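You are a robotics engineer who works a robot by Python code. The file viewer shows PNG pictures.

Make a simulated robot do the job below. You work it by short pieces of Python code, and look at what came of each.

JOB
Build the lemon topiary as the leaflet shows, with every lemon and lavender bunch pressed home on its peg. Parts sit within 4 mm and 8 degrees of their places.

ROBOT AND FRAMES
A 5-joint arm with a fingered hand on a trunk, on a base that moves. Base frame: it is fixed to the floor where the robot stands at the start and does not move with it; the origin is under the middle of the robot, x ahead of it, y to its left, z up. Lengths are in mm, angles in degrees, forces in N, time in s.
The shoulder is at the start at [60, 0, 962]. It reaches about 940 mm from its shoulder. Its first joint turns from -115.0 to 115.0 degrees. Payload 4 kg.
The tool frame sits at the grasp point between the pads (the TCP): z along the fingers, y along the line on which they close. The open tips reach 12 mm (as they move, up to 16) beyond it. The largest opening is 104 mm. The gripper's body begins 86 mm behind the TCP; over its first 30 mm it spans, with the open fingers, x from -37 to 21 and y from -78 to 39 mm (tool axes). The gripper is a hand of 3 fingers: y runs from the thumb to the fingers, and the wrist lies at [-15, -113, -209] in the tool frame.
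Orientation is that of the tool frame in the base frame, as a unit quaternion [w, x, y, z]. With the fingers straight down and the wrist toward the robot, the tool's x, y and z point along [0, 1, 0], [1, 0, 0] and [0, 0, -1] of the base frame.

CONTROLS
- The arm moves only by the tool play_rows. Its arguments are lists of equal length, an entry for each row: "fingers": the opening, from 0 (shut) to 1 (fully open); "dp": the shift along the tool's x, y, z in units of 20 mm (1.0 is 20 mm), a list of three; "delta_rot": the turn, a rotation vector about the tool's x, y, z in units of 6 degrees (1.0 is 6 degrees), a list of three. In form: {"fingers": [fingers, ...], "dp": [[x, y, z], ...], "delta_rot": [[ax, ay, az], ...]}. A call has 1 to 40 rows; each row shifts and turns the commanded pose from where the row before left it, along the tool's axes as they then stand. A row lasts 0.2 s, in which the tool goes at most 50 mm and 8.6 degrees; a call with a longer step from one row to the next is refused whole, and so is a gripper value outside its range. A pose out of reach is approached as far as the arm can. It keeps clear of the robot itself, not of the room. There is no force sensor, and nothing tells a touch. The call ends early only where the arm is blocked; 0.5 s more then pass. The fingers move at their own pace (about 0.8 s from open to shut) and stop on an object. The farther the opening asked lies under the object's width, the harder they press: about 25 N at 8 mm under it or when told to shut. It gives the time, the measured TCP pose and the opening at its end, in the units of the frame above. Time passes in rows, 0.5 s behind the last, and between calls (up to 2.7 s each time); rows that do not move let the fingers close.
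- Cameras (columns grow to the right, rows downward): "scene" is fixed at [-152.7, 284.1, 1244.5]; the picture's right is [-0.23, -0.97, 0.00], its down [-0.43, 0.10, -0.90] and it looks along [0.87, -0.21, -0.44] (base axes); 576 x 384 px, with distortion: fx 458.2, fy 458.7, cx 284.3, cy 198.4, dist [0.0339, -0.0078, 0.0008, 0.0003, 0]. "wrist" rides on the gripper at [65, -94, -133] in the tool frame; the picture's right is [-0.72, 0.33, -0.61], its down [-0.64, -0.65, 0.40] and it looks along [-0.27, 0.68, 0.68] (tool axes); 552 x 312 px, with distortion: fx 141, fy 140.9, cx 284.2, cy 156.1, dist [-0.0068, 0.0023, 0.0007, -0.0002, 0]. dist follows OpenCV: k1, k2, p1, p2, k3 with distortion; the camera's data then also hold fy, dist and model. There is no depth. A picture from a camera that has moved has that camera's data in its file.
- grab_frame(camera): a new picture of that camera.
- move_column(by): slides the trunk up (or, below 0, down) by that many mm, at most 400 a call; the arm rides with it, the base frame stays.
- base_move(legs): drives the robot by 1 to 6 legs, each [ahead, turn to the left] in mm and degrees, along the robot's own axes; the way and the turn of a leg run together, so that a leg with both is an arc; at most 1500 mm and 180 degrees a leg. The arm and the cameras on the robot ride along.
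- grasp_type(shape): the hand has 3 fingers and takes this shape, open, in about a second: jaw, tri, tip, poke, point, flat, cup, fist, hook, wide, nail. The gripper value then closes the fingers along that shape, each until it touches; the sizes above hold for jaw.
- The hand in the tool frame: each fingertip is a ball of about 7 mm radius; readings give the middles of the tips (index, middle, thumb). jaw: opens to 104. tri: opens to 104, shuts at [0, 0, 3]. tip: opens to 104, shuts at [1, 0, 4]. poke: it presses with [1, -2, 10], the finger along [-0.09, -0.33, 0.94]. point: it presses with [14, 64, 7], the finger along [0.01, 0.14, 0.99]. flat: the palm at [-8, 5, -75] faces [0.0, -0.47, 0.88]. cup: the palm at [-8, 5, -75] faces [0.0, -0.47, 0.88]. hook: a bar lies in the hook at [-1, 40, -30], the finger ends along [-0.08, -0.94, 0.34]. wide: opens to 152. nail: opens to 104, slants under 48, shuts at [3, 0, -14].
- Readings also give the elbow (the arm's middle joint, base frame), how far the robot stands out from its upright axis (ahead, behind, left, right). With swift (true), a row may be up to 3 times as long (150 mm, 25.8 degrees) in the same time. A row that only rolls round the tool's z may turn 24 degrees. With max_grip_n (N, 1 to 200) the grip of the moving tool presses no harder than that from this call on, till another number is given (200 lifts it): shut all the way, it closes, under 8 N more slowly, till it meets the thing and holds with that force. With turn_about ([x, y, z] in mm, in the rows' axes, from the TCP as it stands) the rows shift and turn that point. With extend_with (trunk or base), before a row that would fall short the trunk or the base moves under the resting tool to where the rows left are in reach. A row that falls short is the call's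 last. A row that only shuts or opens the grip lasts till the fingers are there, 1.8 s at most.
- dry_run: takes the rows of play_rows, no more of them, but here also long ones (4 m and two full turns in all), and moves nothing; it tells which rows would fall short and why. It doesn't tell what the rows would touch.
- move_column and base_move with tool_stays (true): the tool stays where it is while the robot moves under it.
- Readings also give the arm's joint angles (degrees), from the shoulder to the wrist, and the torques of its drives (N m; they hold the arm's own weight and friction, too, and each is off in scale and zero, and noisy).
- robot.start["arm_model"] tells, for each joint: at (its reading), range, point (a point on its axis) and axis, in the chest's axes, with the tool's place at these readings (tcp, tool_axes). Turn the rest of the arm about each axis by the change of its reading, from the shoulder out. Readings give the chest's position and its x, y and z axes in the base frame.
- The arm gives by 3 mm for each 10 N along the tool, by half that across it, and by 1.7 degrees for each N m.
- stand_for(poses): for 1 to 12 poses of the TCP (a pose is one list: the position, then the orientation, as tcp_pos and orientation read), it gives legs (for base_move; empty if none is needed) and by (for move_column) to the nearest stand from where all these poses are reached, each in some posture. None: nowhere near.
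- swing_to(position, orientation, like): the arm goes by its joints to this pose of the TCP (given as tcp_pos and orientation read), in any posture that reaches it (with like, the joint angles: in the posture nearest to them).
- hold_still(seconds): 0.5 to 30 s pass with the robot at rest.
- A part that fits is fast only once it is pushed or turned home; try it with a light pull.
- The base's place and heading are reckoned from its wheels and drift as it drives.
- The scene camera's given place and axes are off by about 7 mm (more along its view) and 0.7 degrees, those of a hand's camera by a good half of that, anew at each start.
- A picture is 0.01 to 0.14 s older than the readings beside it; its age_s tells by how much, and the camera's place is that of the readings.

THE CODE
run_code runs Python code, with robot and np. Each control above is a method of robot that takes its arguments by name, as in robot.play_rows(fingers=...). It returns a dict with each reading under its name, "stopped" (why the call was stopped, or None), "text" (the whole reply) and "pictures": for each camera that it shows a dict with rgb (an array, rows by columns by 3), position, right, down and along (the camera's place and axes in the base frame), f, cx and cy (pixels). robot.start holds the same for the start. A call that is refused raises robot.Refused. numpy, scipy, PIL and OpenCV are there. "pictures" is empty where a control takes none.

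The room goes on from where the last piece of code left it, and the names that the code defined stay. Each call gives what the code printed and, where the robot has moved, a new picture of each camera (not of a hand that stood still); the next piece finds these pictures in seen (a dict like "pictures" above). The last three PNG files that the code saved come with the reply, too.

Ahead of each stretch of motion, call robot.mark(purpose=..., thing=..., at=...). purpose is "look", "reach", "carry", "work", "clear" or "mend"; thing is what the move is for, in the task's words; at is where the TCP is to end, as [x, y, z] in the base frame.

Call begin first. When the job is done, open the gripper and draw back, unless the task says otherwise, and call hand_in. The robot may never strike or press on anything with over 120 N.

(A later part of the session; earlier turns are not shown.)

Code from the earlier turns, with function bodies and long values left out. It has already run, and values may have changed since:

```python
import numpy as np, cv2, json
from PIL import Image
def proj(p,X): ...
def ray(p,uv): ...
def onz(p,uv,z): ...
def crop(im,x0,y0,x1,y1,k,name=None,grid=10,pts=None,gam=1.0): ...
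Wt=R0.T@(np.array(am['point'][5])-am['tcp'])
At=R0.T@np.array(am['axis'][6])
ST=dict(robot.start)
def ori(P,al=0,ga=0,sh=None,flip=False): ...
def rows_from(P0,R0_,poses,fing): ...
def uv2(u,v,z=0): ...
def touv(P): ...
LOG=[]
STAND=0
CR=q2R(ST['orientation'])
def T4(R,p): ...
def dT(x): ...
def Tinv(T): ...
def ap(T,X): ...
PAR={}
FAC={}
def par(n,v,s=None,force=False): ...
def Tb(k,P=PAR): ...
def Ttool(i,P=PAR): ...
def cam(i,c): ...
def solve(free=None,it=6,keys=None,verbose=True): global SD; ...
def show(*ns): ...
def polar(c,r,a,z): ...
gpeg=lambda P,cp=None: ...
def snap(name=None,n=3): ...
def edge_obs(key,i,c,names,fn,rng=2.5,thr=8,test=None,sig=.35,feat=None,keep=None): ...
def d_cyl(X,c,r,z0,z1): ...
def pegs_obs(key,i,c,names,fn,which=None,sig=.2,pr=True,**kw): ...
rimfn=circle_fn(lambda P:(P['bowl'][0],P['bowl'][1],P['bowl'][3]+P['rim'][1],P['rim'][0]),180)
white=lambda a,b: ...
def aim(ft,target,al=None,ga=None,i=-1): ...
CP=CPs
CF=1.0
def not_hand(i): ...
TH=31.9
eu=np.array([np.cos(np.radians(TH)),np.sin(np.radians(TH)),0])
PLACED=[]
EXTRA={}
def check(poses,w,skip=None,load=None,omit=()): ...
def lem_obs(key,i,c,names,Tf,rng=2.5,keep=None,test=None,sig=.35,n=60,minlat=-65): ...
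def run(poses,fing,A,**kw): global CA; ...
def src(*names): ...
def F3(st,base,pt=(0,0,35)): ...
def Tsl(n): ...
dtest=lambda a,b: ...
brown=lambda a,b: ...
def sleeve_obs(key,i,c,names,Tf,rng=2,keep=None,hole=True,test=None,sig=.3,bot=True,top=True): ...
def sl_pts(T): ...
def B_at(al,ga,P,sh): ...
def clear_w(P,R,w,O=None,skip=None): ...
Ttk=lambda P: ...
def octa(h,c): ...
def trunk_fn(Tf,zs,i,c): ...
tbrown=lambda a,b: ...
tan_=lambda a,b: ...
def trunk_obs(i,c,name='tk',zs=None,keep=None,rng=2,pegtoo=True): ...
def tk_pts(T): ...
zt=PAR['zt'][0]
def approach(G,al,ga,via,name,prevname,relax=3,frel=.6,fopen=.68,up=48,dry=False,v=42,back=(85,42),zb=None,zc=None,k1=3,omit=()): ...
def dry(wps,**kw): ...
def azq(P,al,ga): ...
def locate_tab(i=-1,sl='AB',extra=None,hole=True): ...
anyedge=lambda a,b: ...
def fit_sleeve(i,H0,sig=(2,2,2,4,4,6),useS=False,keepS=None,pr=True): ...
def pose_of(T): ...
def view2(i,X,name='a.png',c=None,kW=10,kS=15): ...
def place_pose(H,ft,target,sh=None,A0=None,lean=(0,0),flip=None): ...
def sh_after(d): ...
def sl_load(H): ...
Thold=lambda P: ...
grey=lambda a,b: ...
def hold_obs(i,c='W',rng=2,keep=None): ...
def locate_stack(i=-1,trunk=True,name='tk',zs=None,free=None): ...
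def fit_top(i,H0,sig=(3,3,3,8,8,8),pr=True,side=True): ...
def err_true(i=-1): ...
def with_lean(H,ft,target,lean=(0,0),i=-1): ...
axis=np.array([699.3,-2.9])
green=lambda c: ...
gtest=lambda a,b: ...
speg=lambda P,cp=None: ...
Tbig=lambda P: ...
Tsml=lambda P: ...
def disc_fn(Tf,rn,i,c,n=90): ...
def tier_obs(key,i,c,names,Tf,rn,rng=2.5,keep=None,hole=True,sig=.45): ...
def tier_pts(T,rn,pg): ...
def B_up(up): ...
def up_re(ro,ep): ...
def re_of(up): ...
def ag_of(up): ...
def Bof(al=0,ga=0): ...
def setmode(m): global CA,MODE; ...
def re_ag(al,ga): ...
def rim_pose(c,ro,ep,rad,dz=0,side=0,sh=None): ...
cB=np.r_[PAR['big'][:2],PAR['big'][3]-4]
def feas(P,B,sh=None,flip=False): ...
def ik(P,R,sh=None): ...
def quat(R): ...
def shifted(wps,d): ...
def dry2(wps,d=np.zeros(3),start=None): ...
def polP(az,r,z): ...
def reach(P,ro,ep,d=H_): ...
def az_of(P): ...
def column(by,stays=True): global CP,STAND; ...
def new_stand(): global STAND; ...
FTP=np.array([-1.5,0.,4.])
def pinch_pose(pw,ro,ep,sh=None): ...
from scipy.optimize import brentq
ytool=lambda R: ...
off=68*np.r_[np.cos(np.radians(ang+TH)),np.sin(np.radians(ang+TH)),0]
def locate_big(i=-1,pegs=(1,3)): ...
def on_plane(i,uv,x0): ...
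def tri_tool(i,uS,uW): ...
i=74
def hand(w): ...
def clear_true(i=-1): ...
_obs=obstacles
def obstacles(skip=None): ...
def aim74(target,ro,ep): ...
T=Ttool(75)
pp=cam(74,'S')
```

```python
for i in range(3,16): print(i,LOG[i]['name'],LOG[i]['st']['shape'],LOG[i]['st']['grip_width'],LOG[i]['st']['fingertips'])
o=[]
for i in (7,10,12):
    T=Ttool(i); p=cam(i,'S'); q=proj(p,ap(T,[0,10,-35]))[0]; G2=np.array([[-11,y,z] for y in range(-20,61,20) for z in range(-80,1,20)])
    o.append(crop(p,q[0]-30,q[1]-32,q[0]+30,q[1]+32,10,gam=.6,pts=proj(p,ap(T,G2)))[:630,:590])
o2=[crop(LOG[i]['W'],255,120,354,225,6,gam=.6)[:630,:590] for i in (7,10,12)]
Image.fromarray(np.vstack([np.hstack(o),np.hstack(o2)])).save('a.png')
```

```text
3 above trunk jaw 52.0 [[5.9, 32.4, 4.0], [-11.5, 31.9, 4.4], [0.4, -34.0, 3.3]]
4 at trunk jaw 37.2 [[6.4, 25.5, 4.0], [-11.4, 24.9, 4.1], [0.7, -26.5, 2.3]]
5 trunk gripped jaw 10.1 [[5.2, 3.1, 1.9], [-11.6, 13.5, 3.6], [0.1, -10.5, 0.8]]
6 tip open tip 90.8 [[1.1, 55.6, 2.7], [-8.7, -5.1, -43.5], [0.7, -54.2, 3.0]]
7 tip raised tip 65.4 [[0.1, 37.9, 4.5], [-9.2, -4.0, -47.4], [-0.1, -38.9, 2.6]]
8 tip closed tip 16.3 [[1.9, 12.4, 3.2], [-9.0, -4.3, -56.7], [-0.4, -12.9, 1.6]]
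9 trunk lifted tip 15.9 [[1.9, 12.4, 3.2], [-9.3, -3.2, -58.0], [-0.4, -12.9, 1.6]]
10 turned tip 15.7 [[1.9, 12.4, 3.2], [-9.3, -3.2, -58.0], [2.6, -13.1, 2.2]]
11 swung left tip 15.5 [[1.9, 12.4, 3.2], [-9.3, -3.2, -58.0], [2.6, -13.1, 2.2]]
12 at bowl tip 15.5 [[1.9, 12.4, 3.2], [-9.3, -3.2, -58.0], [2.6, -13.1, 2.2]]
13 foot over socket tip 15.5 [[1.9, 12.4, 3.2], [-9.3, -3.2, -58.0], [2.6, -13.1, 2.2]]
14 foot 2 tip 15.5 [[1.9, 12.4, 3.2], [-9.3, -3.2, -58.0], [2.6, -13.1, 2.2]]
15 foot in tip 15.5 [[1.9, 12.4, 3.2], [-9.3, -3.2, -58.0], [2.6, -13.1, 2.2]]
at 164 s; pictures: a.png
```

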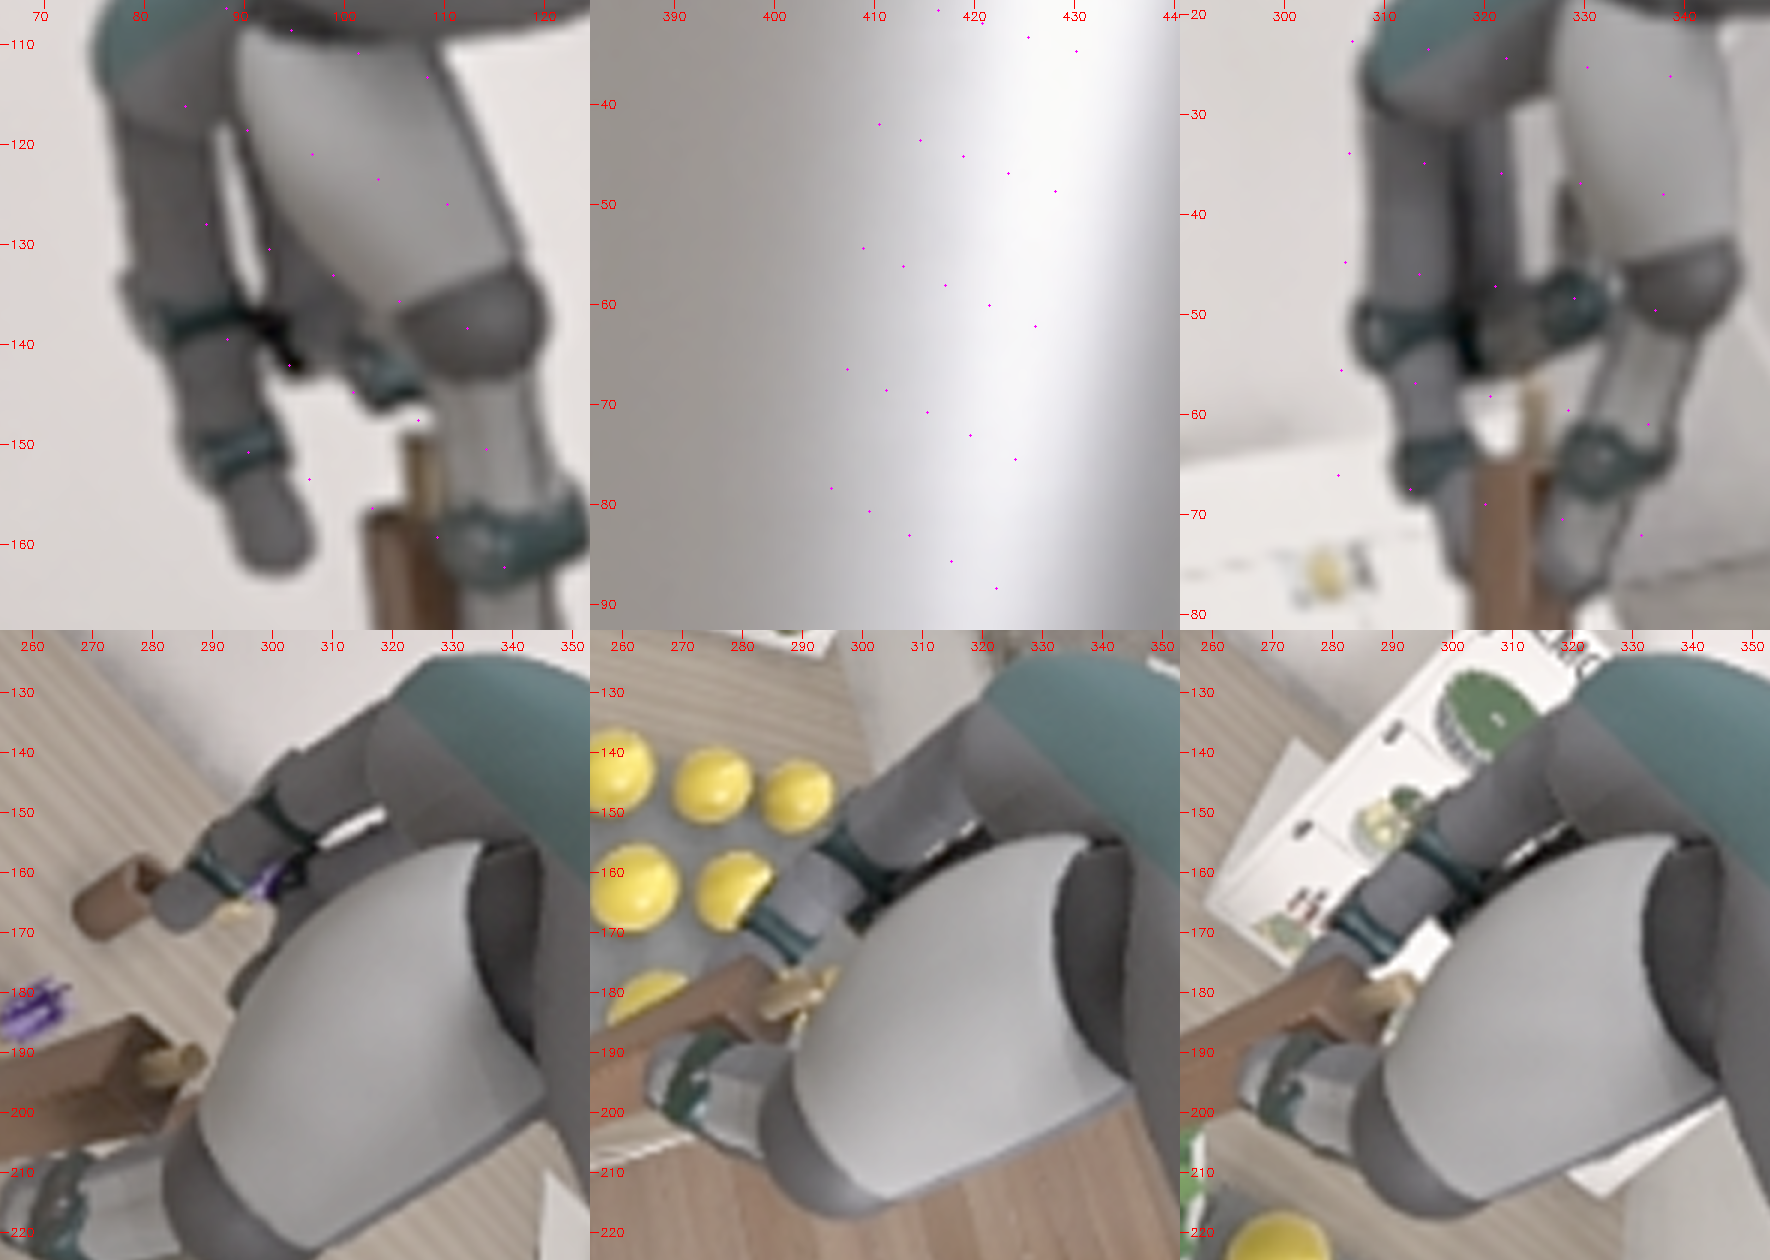

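```python
_hand=hand
def hand(w):
    C=_hand(w); out=[]
    for k,(a,b,r) in enumerate(C):
        if k<10: r={0:7,1:9,2:8.5,3:10,4:9}[k%5]
        out.append((a,b,r))
    return out
def obstacles(skip=None):
    O=_obs(skip); O['table']=lambda X:np.where((X[:,2]>zt)&(X@eu<392),np.hypot(X[:,2]-zt,392-X@eu),np.maximum(X[:,2]-zt,392-X@eu)); return O
print(clear_true(74),clear_true(75))
EXTRA['big']=lambda X:np.min([d_cyl(X,PAR['big'],82,768.9,776.9),d_cyl(X,PAR['big'],32,730,770)],0)
EXTRA['bigpeg']=lambda X:np.min([d_cyl(X,q,3,776,790) for q in gpeg(PAR)],0)
for ang in (178,172,166):
    off=67*np.r_[np.cos(np.radians(ang+TH)),np.sin(np.radians(ang+TH)),0]
    P,R=pinch_pose(cB+off,170,35); cP=np.r_[axis,893.4]
    d=brentq(lambda d:ytool(pinch_pose(cP+off,170,35,sh_after(d))[1])-ytool(R),100,400)
    print(ang,'drive',round(d),[ (ep,w_,check([pinch_pose(cP+off,170,ep,sh_after(d))],w_).get('placed')) for ep in (30,38,46) for w_ in (4,16)])
    for w_,dz in ((21,3.5),(4,0)):
        P,R=pinch_pose(cB+off+[0,0,dz],171,63); F=ap(Tb(STAND)@T4(R,P),np.array([[6,w_/2+7,4.5],[-11,w_/2+7,4.5],[0,-w_/2-7,2.5]])); print('   ',w_,check([(P,R)],w_),np.linalg.norm(F[:,:2]-cB[:2],axis=1),F[:,2],ik(P,R))
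```

```text
{'table': 3, 'big': 24} {'table': 0, 'big': -2}
178 drive 264 [(30, 4, -1), (30, 16, -3), (38, 4, 4), (38, 16, 2), (46, 4, 8), (46, 16, 4)]
    21 {'table': 6, 'big': 1, 'bigpeg': -1} [70.9 77.2 61.1] [761.  759.8 792.8] {'q1': 104, 'q2': 91, 'q4': 110, 'q6': -48, 'r': 246, 'd': 461}
    4 {'table': 6, 'big': -4, 'bigpeg': 1} [67.5 74.2 64.2] [765.1 763.9 781.7] {'q1': 104, 'q2': 92, 'q4': 109, 'q6': -48, 'r': 246, 'd': 464}
172 drive 265 [(30, 4, 2), (30, 16, -1), (38, 4, 4), (38, 16, 2), (46, 4, 7), (46, 16, 5)]
    21 {'table': 6, 'big': 1, 'bigpeg': 3} [69.7 77.7 61.4] [761.  759.8 792.8] {'q1': 105, 'q2': 91, 'q4': 109, 'q6': -48, 'r': 248, 'd': 462}
    4 {'table': 6, 'big': -4, 'bigpeg': 4} [66.4 74.9 64.3] [765.1 763.9 781.7] {'q1': 105, 'q2': 92, 'q4': 109, 'q6': -48, 'r': 248, 'd': 465}
166 drive 266 [(30, 4, -3), (30, 16, -6), (38, 4, -1), (38, 16, -4), (46, 4, 2), (46, 16, 0)]
    21 {'table': 6, 'big': 1, 'bigpeg': 9} [68.4 77.9 61.9] [761.  759.8 792.8] {'q1': 106, 'q2': 91, 'q4': 109, 'q6': -47, 'r': 251, 'd': 463}
    4 {'table': 6, 'big': -4, 'bigpeg': 8} [65.3 75.4 64.4] [765.1 763.9 781.7] {'q1': 106, 'q2': 92, 'q4': 108, 'q6': -47, 'r': 251, 'd': 466}
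at 164 s; pictures: none, as the robot has not moved
```

```python
ang=174; er=np.r_[np.cos(np.radians(ang+TH)),np.sin(np.radians(ang+TH)),0]; off=66*er
e74=err_true(74); print(e74)
def cmd_pinch(pw,ro,ep,e): P,R=pinch_pose(pw,ro,ep); return (P-e,ro,ep)
back=-ap(Tb(STAND)*[1,1,1,0],CR[:,2]*[1,1,0]); back/=np.linalg.norm(back)
e=e74*[.7,.7,1]
wps=[cmd_pinch(cB+off+back*22+[0,0,5.5],171,51,e),cmd_pinch(cB+off+back*25+[0,0,4],171,58,e),cmd_pinch(cB+off+back*19+[0,0,3],171,63,e),cmd_pinch(cB+off+back*9+[0,0,2.5],171,63,e),cmd_pinch(cB+off+[0,0,2.5],171,63,e)]
ps=[(w[0],ori(*w)) for w in wps]; ps=[ps[0]]+ps
print([check([(P+e,R)],21) for P,R in ps]); print(robot.dry_run(**rows_from(CP,CR,ps,[CF]*len(ps)))['text'][:80])
robot.mark(purpose='mend',thing='big tier',at=wps[-1][0].tolist())
r=run(ps,CF,wps[-1][1:]); snap('round big rim 2'); i=len(LOG)-1; print(r['joint torques'])
locate_big(); T=Ttool(i); F=ap(T,np.array(ST['fingertips'])); print('tips',F,np.linalg.norm(F[:,:2]-PAR['big'][:2],axis=1),'pinch - wanted',ap(T,FTP)-cB-off,clear_true())
X=np.vstack([tier_pts(Tbig(PAR),'bigr',gpeg(PAR)),F]); view2(i,X,c=ap(T,[0,0,15]),kW=6,kS=8)
```

```text
[-2.  -3.1 -0.6]
[{'table': 2, 'big': 2, 'bigpeg': 20}, {'table': 2, 'big': 2, 'bigpeg': 20}, {'table': 5, 'big': 6, 'bigpeg': 21}, {'table': 7, 'big': 3, 'bigpeg': 14}, {'table': 5, 'big': 2, 'bigpeg': 5}, {'table': 5, 'big': 2, 'bigpeg': 1}]
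every row is in reach
fingertips at the last pose, as now bent (base frame): [[4
t 166.0 stop None tcp [444.1 128.2 779.3] err [1.1 0.9 1.5] rot err [0.37, -0.28, -0.18] w 23.0 q [-104.7, 91.0, 0.0, 110.0, 0.0, -48.4, 171.1] chest [138.4, -94.3, 1360.1]
[0.09, -10.88, 0.51, 1.77, -0.01, -0.75, -0.09]
gpeg 76 W [(1, [0.46, 0.05], np.float64(11.5)), (3, [0.23, -0.04], np.float64(7.4))]
[(74, 28), (30, 0), [1, 3]] n76 [-0.75, 1.83, -1.88, -0.19, -0.2, -0.22] +- [0.1, 0.11, 0.21, 0.03, 0.04, 0.08]
tips [[446.3 121.8 761.4]
 [431.6 131.4 756.4]
 [447.3 138.3 795.2]] [67.9 76.2 59. ] pinch - wanted [0.7 1.  4.3] {'table': 6, 'big': 1, 'bigpeg': 1}
at 166 s; pictures: scene, wrist, a.png
```

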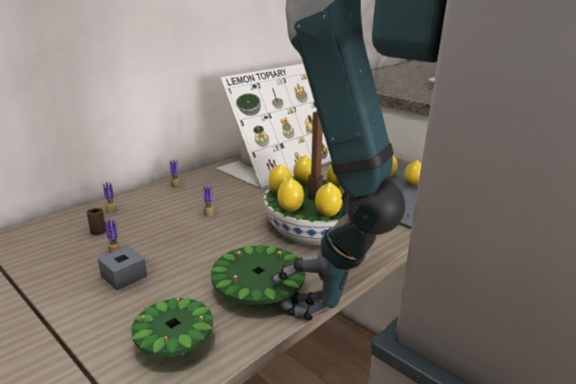

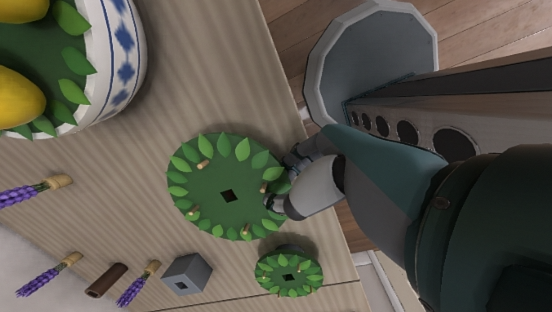

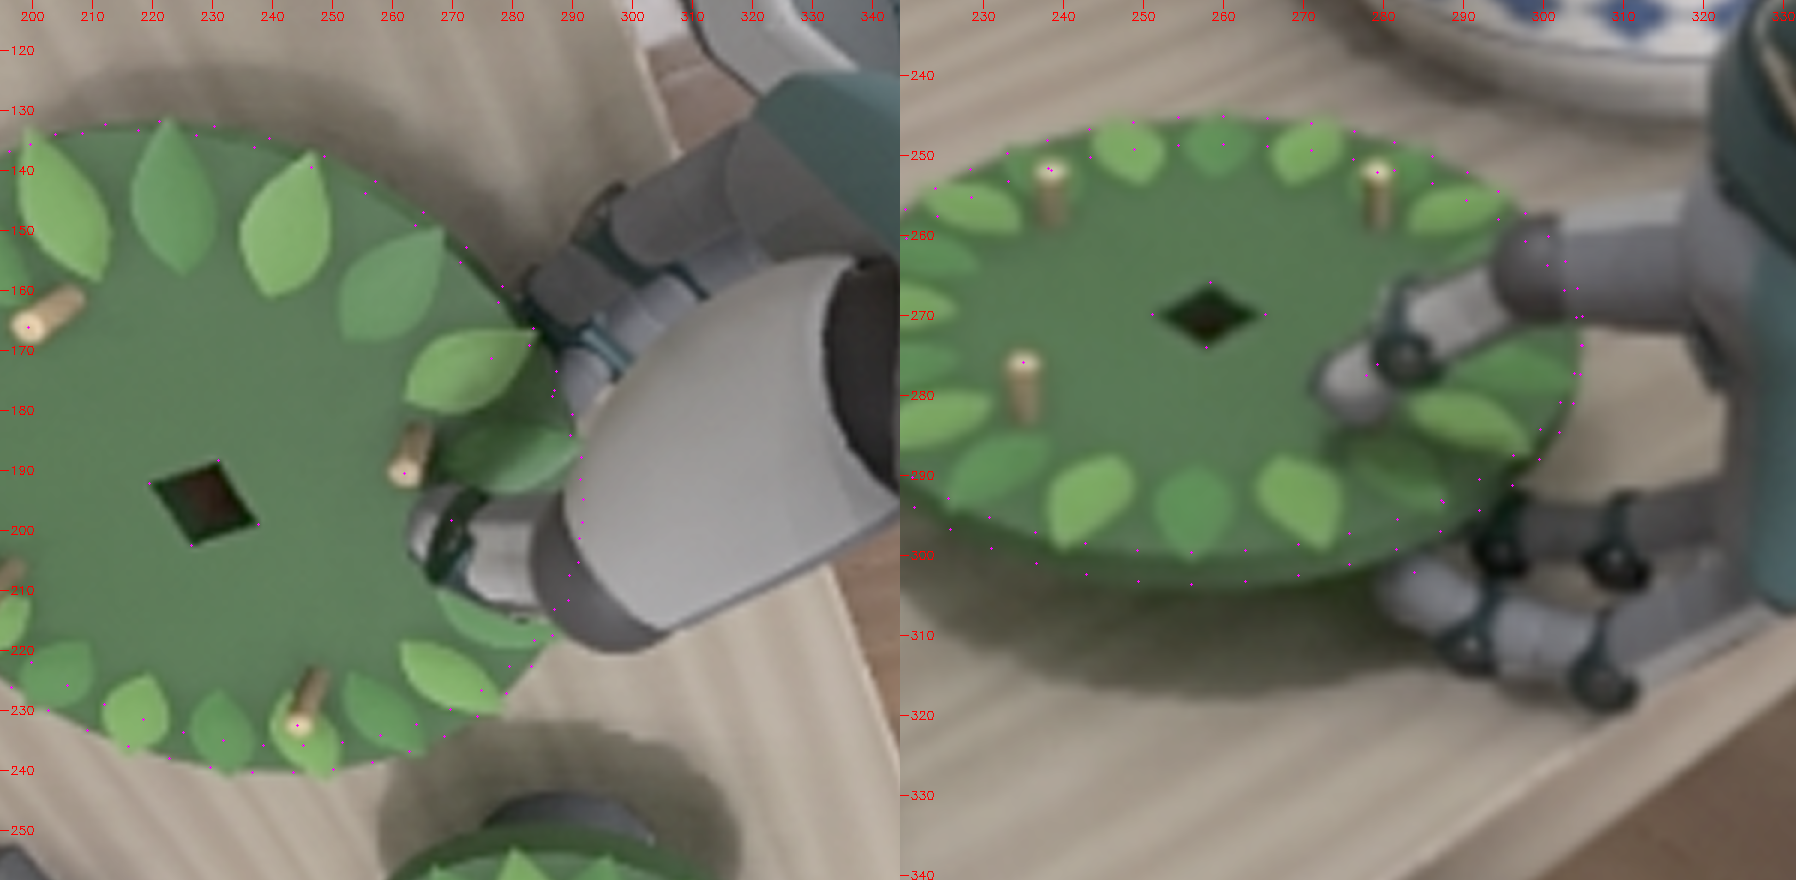

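```python
robot.mark(purpose='reach',thing='big tier',at=(CP-[0,0,3]).tolist())
base=np.array(ST['joint torques'])
w1=aim(FTP,cB+off+[0,0,2.5],171,62); w2=aim(FTP,cB+off+[0,0,1.2],171,60); print(w1[0]-CP,w2[0]-CP)
r=run([(w1[0],ori(*w1)),(w2[0],ori(*w2)),(w2[0],ori(*w2)),(w2[0],ori(*w2))],[.15,.09,.04,0],w2[1:]); print(r['fingertips'],F3(r,base,(0,0,4))); snap('big pinched'); i=len(LOG)-1
def locate_bg(i=-1,sl=True,small=True,hold=False,stack=False,prior=None,sig=(1.5,1.5,1.5,.12,.12,.12)):
    """place of the hand from the fixed things behind"""
    i=i%len(LOG); kp0=not_hand(i); par('n%d'%i,PAR['n%d'%(i-1)] if prior is None else prior,sig,force=True); kp=kp0 if HIDE is None else (lambda u,X:kp0(u,X)&HIDE(i)(u))
    for it in range(3):
        o=[]
        if sl: o.append(sleeve_obs('slB',i,'W',['slB'],Tsl('B'),rng=3 if it==0 else 1.6,hole=False,keep=kp))
        if small: o.append(tier_obs('sml',i,'W',['sml'],Tsml,'smlr',rng=3 if it==0 else 2,keep=kp,hole=False))
        if hold: o.append(hold_obs(i,rng=3 if it==0 else 1.6,keep=kp))
        if stack:
            o.append(edge_obs('rim',i,'W',['bowl','rim'],rimfn,test=white,keep=lambda u,X:kp(u,X)&(((X[:,:2]-PAR['bowl'][:2])/112*(cam(i,'W')['position']-X)[:,:2]).sum(1)<.05*(cam(i,'W')['position']-X)[:,2]),sig=.4))
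            o.append([lem_obs('pl%d'%k,i,'W',[],lambda P,c=c:T4(np.eye(3),c),keep=kp,rng=3 if it==0 else 1.6,sig=.6,minlat=-45) for k,c in enumerate(PLACED)])
        solve(['n%d'%i],verbose=False)
    print(o,end=' '); show('n%d'%i)
HIDE=None
def fit_tier(i,H0,rn='bigr',gn='bigg',sig=(3,3,3,5,5,5),useS=False,pegs=(0,1,2,3),pa=0,pr_=3.,rng=4,keepS=None,hole=True):
    i=i%len(LOG); n='ht%d'%i; par(n,np.zeros(6),sig,force=True); Tf=lambda P:Ttool(i,P)@H0@dT(P[n]); kp=not_hand(i)
    pf=lambda P,cp=None:ap(Tf(P),polar([0,0],P[gn][0],pa+90*np.arange(4),P[gn][1]))
    for it in range(5):
        a=tier_obs('ht',i,'W',[n,'n%d'%i],Tf,rn,rng=rng if it<2 else 1.8,keep=kp,hole=hole and it>1)
        b=tier_obs('ht',i,'S',[n,'n%d'%i],Tf,rn,rng=3 if it<2 else 1.5,keep=keepS,hole=False) if useS else 0
        c=0
        if it>2:
            vis=[k for k in pegs if kp(proj(cam(i,'W'),pf(PAR)[k]),None)[0]]; c=pegs_obs('htp',i,'W',[n,'n%d'%i],pf,vis,pr=False,r=pr_,h=PAR[gn][1],maxs=2.2,sig=.25)
        solve([n],verbose=False)
    print(a,b,c,[round(float(np.sqrt((v[1](PAR)**2).mean())*v[2]),2) for k,v in FAC.items() if k[0][:2]=='ht' and k[1]==i],end=' '); show(n)
    for k in list(FAC):
        if k[0][:2]=='ht' and k[1]==i: FAC.pop(k)
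    return H0@dT(PAR[n])
def big_pts(T): return tier_pts(T,'bigr',ap(T,polar([0,0],PAR['bigg'][0],90*np.arange(4),PAR['bigg'][1])))
def tier_state(T,i=-1):
    z=Ttool(i%len(LOG))[:3,2]*[1,1,0]; z/=np.linalg.norm(z); l=np.degrees(T[:3,2]); return dict(pose_of(T),far_down=round(float(l@z),1),left_down=round(float(l@[-z[1],z[0],0]),1))
locate_bg(hold=True); HT=fit_tier(i,Tinv(Ttool(i))@Tbig(PAR)); T=Ttool(i)@HT; print(tier_state(T),PAR['big'],clear_true()); view2(i,big_pts(T),c=T[:3,3],kW=6,kS=7)
```

```text
[-0.7 -1.  -1.8] [-0.7 -1.  -3.2]
t 167.8 stop None tcp [443.8 126.6 777.3] err [1.6 0.3 2.7] rot err [0.39, -0.35, -0.03] w 7.0 q [-104.6, 93.4, 0.0, 109.2, 0.0, -53.0, 171.1] chest [138.5, -94.4, 1360.1]
[[3.0, 8.8, 2.6], [-11.3, 9.9, 3.4], [-0.9, -9.0, 1.5]] (array([-0. ,  0.7,  2.9]), array([ 0., -0.,  0.,  0., -0.]))
[(30, 0), (87, 0), (18, 20)] n77 [0.91, 2.65, -0.8, -0.19, -0.33, -0.33] +- [0.44, 0.33, 0.35, 0.06, 0.06, 0.07]
(75, 28) 0 [0, 1, 2, 3] [0.48, 0.11, 0.23] ht77 [-0.1, -1.17, -0.5, -0.03, -0.01, -0.14] +- [0.17, 0.1, 0.17, 0.12, 0.12, 0.21]
{'top': array([502.4, 159.7, 776.4]), 'lean': array([-0.,  0.]), 'yaw': 31.6, 'far_down': 0.0, 'left_down': 0.0} [501.8 160.8  31.7 776.9] {'table': 3, 'big': -2, 'bigpeg': 0}
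at 168 s; pictures: scene, wrist, a.png
```

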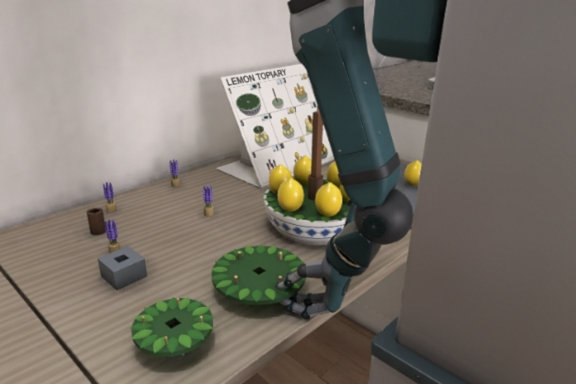

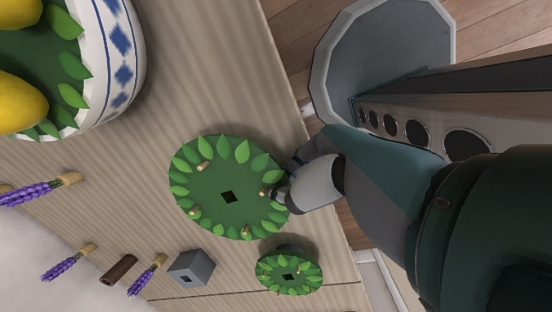

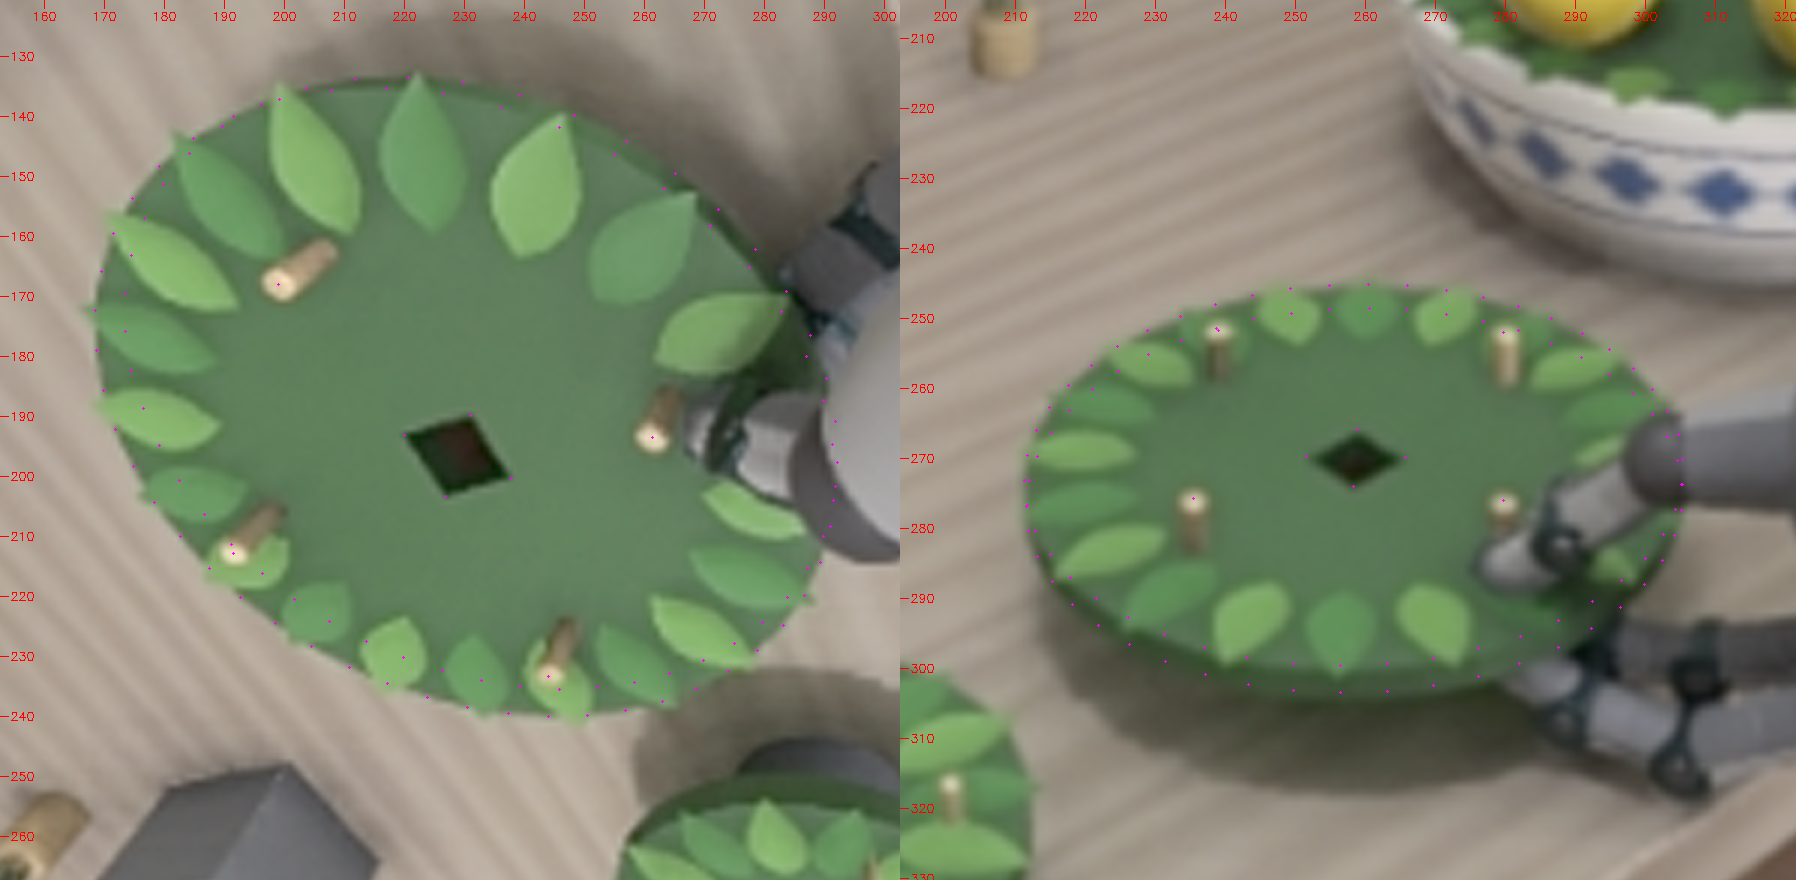

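```python
robot.mark(purpose='carry',thing='big tier',at=[640,-40,893])
def about(ft,d,ro,ep):
    """commanded pose with tool point ft shifted by d (odometry) and new angles"""
    t=CP+CR@ft+np.array(d,float); P=CP.copy()
    for k in range(4): P=t-ori(P,ro,ep)@ft
    return (P,ro,ep)
ws=[about(FTP,[0,0,dz],171,ep) for dz,ep in ((3,58),(6,55),(8.5,52))]
r=run([(w[0],ori(*w)) for w in ws],0,ws[-1][1:]); print(r['fingertips'],F3(r,base,(0,0,4))); snap('big lift 1'); i=len(LOG)-1
def guess_T(i,Tprev): return Tinv(Ttool(i))@Tprev
locate_bg(hold=True); Tg=T.copy(); Tg[2,3]+=2; HT=fit_tier(i,guess_T(i,Tg),rng=7); T=Ttool(i)@HT; print(tier_state(T),'pinch z',ap(Ttool(i),FTP)[2],clear_true()); view2(i,big_pts(T),c=T[:3,3],kW=6,kS=7)
```

```text
t 168.8 stop None tcp [442.  125.5 782.4] err [-0.1 -0.7 -0.2] rot err [0.1, 0.1, -0.16] w 6.5 q [-104.6, 97.3, 0.0, 108.6, 0.0, -63.9, 171.3] chest [138.6, -94.3, 1360.1]
[[3.1, 8.1, 2.9], [-11.5, 8.0, 2.3], [-0.9, -9.0, 1.5]] (array([ 1.7,  1.2, -2.4]), array([ 0.3, -0.8,  0.1,  0.1, -0. ]))
[(30, 0), (89, 0), (17, 20)] n78 [2.34, 2.46, -1.17, -0.05, -0.51, -0.35] +- [0.49, 0.36, 0.36, 0.06, 0.06, 0.08]
(74, 28) 0 [0, 1, 2, 3] [0.43, 0.12, 0.2] ht78 [0.14, -0.69, 0.46, 0.37, 3.46, 0.26] +- [0.21, 0.11, 0.17, 0.11, 0.12, 0.22]
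{'top': array([502.9, 159.2, 778.8]), 'lean': array([3.1, 1.5]), 'yaw': 31.8, 'far_down': 3.1, 'left_down': -1.5} pinch z 778.718920134849 {'table': 3, 'big': -8, 'bigpeg': 1}
at 169 s; pictures: scene, wrist, a.png
```

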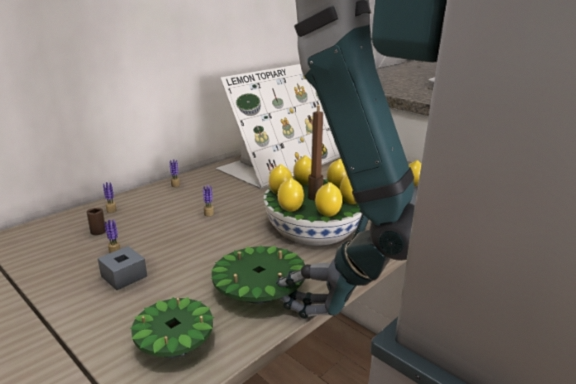

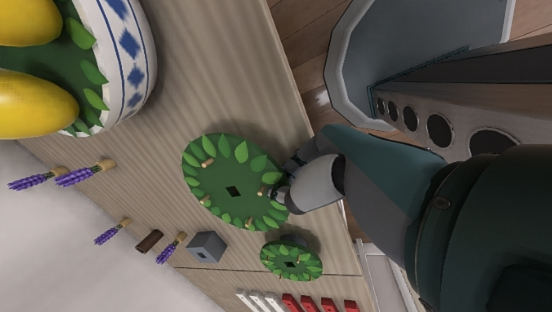

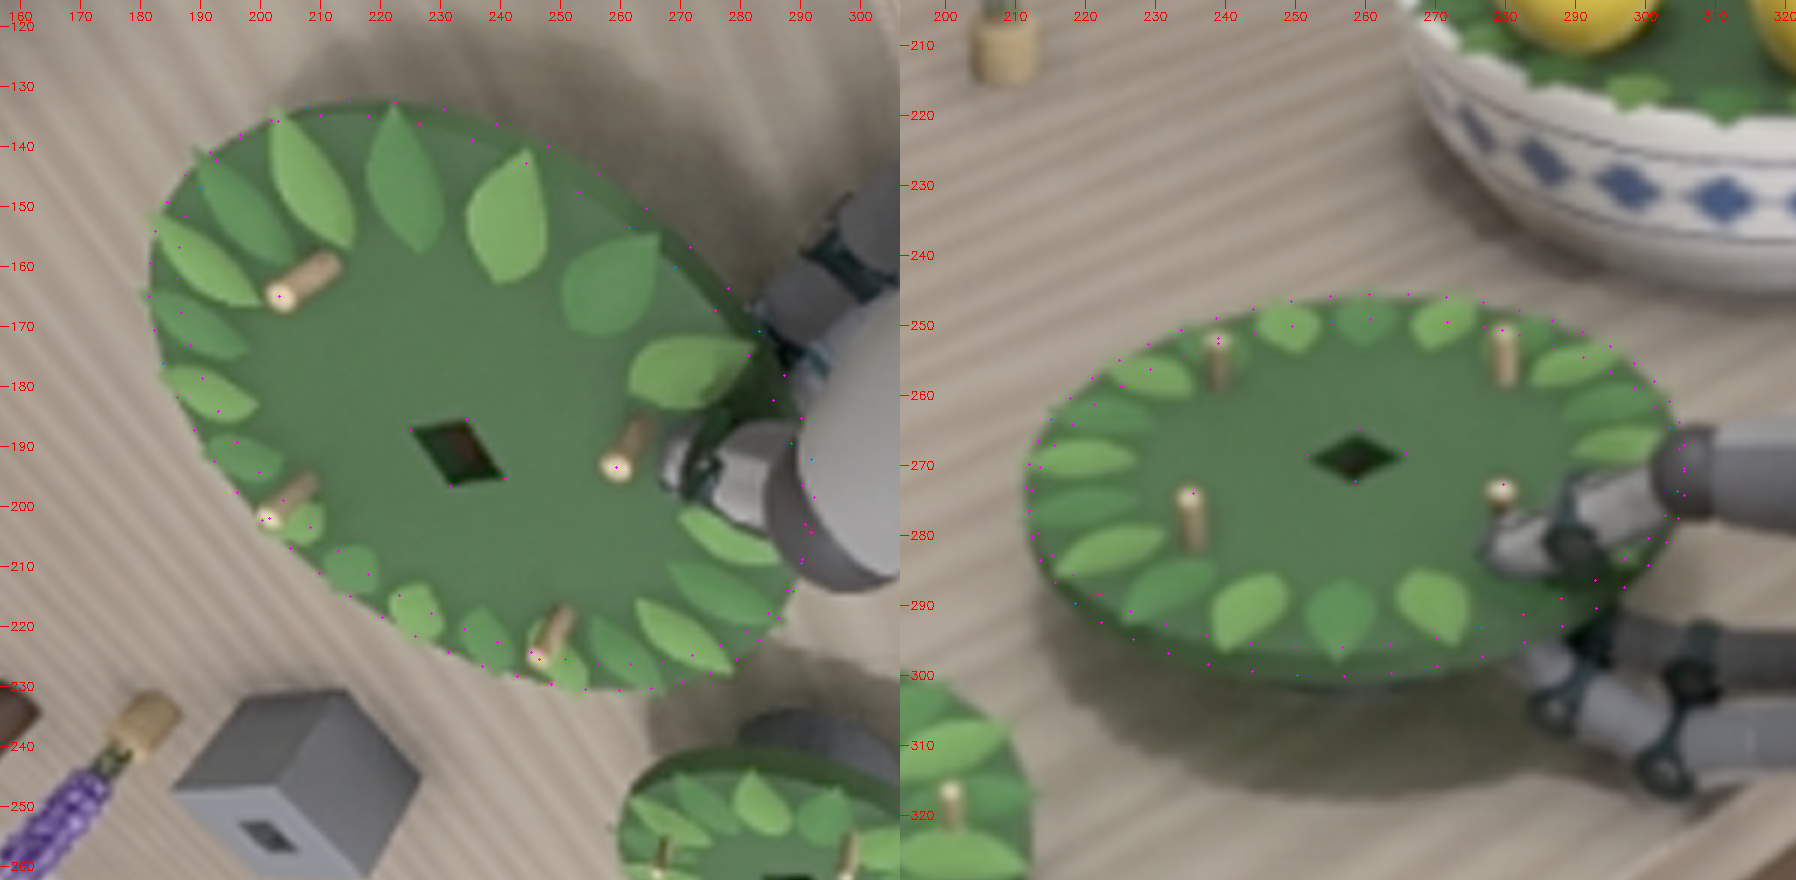

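```python
ws=[about(FTP,[0,0,dz],171,ep) for dz,ep in ((1.7,49),(3.4,45.5),(5.2,42))]
r=run([(w[0],ori(*w)) for w in ws],0,ws[-1][1:]); print(r['fingertips'],F3(r,base,(0,0,4))); snap('big lift 2'); i=len(LOG)-1
locate_bg(hold=True); Tg=T.copy(); Tg[2,3]+=3; HT=fit_tier(i,guess_T(i,Tg),rng=7); T=Ttool(i)@HT; print(tier_state(T),'pinch z',ap(Ttool(i),FTP)[2],clear_true()); view2(i,big_pts(T),c=T[:3,3],kW=6,kS=7)
```

```text
t 169.9 stop None tcp [444.5 126.8 787.6] err [2.5 0.7 0.5] rot err [0.34, -0.19, -0.08] w 5.8 q [-104.6, 103.2, 0.0, 105.2, 0.0, -76.8, 171.1] chest [138.8, -94.3, 1360.1]
[[0.3, 7.5, 3.4], [-11.5, 8.0, 2.3], [-0.5, -9.6, 2.8]] (array([ 2.7,  1.6, -4.1]), array([-0.1, -1.5,  0.4,  0.1,  0. ]))
[(30, 0), (87, 0), (17, 16)] n79 [1.33, 2.61, -3.12, -0.15, -0.59, -0.34] +- [0.54, 0.39, 0.37, 0.06, 0.07, 0.08]
(70, 28) 0 [0, 1, 2, 3] [0.37, 0.14, 0.16] ht79 [-0.83, 2.5, 4.5, -5.08, -0.45, 2.03] +- [0.29, 0.13, 0.16, 0.11, 0.11, 0.25]
{'top': array([501.1, 161. , 786.4]), 'lean': array([-0. ,  5.5]), 'yaw': 33.9, 'far_down': 4.4, 'left_down': 3.4} pinch z 784.9497960885617 {'table': 2, 'big': -10, 'bigpeg': 1}
at 170 s; pictures: scene, wrist, a.png
```

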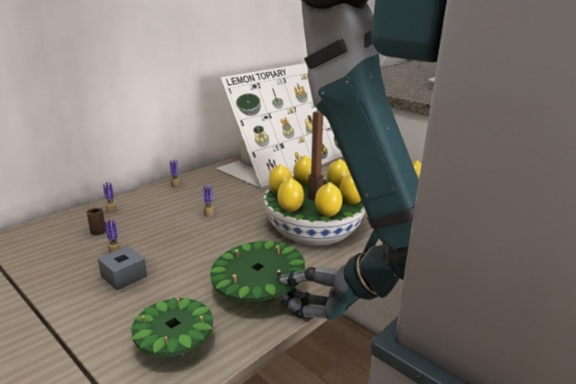

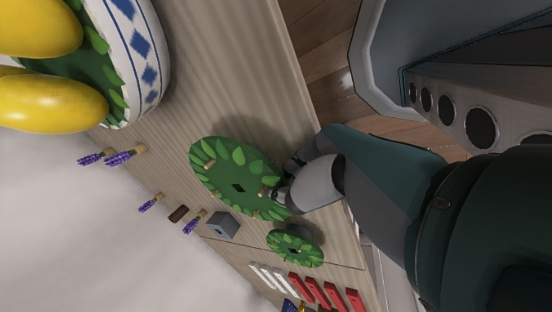

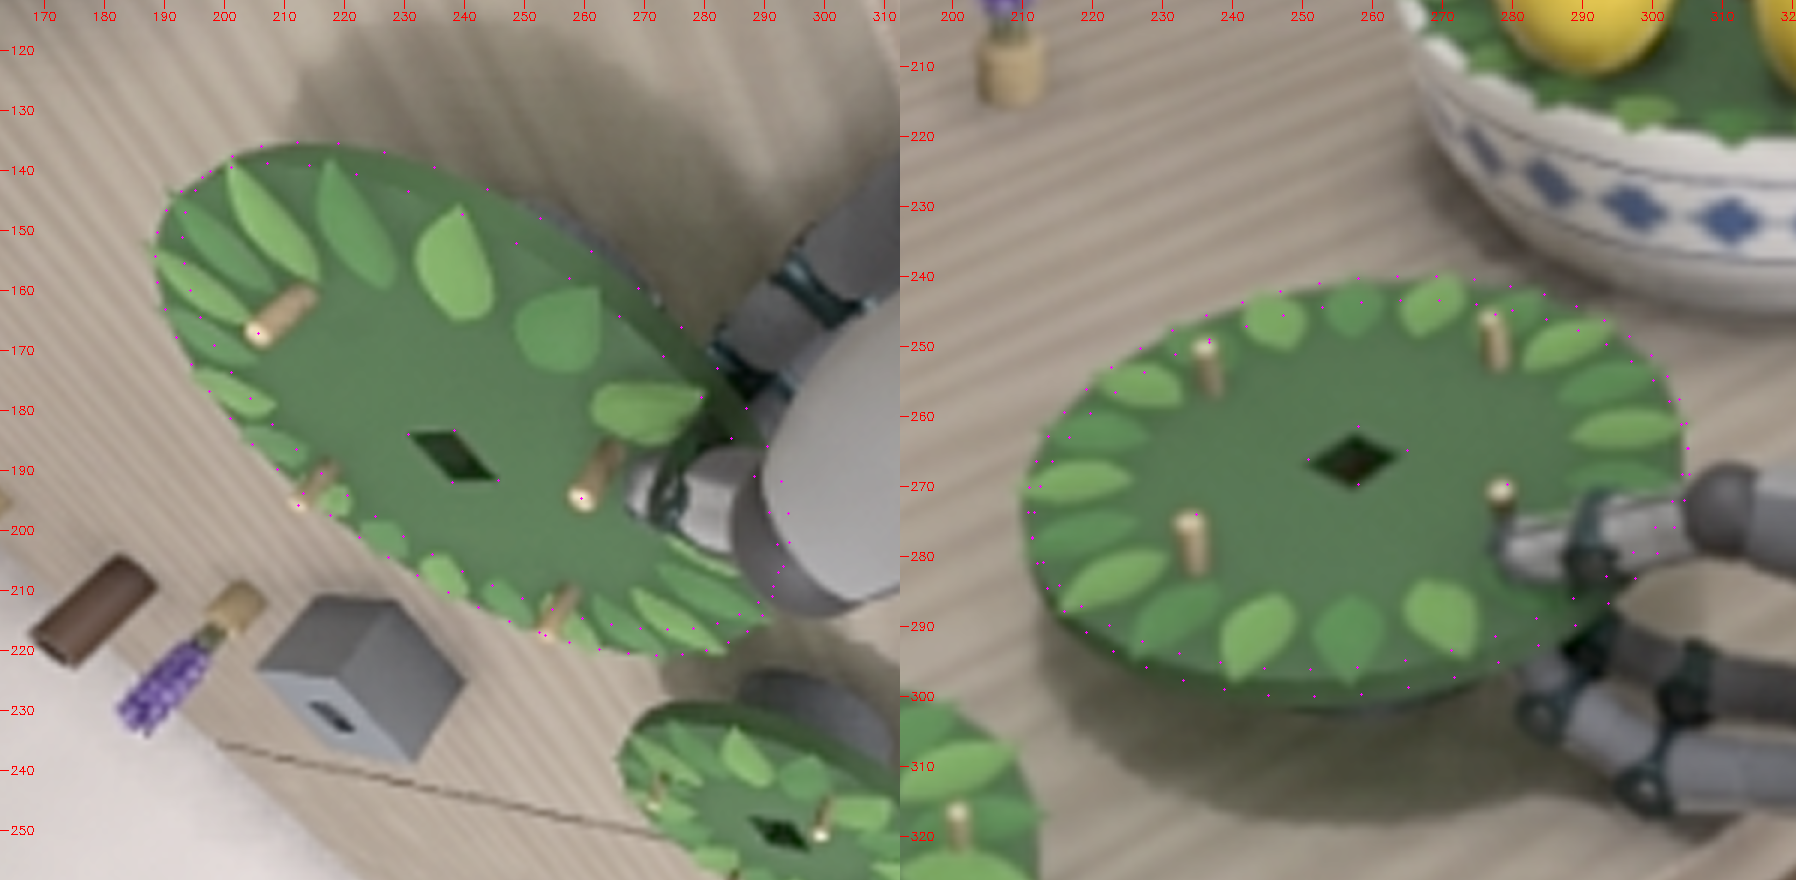

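```python
ws=[about(FTP,[0,0,dz],171.5,ep) for dz,ep in ((2,40),(6,38),(12,37),(20,37),(29,37),(36,37))]
r=run([(w[0],ori(*w)) for w in ws],0,ws[-1][1:]); print(r['fingertips'],F3(r,base,(0,0,4))); snap('big lift 3'); i=len(LOG)-1
locate_bg(hold=True); HT=fit_tier(i,HT,rng=5); T=Ttool(i)@HT; print(tier_state(T),'pinch z',ap(Ttool(i),FTP)[2]); view2(i,big_pts(T),c=T[:3,3]-[0,0,20],kW=6,kS=7)
```

```text
t 172.3 stop None tcp [442.3 126.8 822.5] err [ 0.3  0.8 -0.3] rot err [0.36, -0.19, 0.09] w 5.8 q [-104.9, 101.4, 0.0, 109.7, 0.0, -84.4, 171.8] chest [138.5, -94.3, 1360.1]
[[4.3, 7.8, 2.6], [-11.5, 8.0, 2.3], [-2.3, -9.1, 1.7]] (array([ 1.6,  1.7, -4.2]), array([ 0. , -1.2,  0.4,  0.1, -0. ]))
[(30, 0), (60, 0), (17, 17)] n80 [1.21, 0.5, -3.66, -0.0, -0.62, -0.34] +- [0.71, 0.49, 0.39, 0.07, 0.09, 0.09]
(61, 26) 0 [1, 2, 3] [0.29, 0.13, 0.35] ht80 [-0.25, 9.63, -8.14, -3.77, 7.08, 7.13] +- [0.43, 0.19, 0.23, 0.11, 0.12, 0.35]
{'top': array([493.2, 169.1, 819.5]), 'lean': array([0.2, 8.7]), 'yaw': 40.3, 'far_down': 7.0, 'left_down': 5.1} pinch z 821.3223162207763
at 172 s; pictures: scene, wrist, a.png
```

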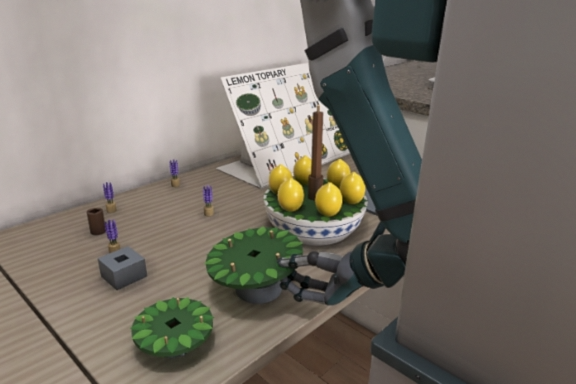

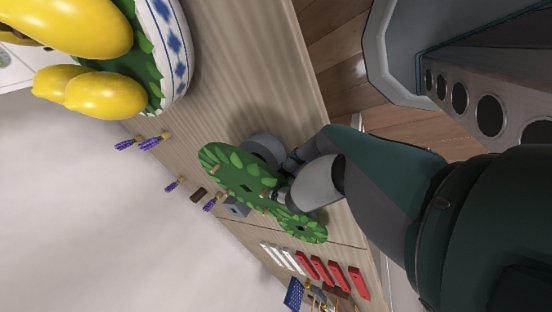

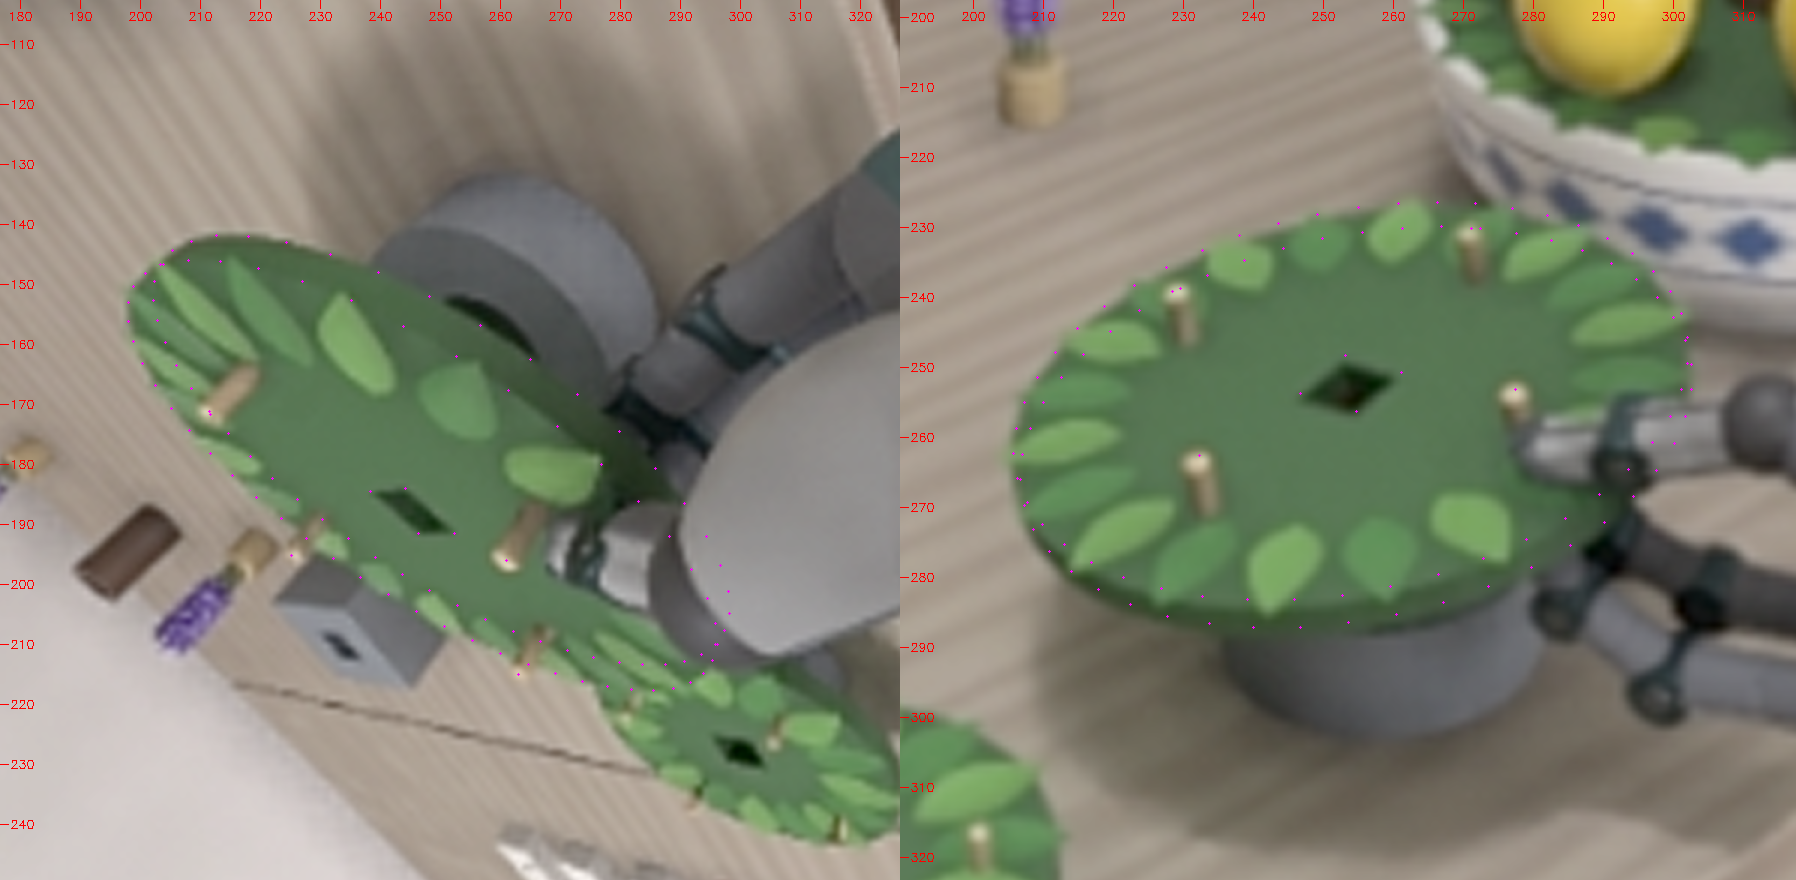

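```python
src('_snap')
snap('big hang'); i=len(LOG)-1; print(LOG[i]['st']['t'],LOG[i]['st']['fingertips'])
locate_bg(hold=True); HT=fit_tier(i,HT,rng=5); T=Ttool(i)@HT; print(tier_state(T))
```

```text
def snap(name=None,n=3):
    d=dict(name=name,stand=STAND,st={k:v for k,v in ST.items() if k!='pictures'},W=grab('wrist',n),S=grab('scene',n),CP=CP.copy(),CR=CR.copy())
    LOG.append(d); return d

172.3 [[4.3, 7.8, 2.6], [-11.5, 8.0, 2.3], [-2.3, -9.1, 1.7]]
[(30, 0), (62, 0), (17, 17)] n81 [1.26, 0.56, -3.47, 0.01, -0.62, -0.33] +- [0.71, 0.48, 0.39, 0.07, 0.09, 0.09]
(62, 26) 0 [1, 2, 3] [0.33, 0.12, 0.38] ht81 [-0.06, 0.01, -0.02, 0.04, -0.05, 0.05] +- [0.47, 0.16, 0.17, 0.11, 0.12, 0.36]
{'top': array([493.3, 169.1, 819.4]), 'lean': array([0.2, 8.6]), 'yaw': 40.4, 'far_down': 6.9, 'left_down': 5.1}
at 172 s; pictures: none, as the robot has not moved
```

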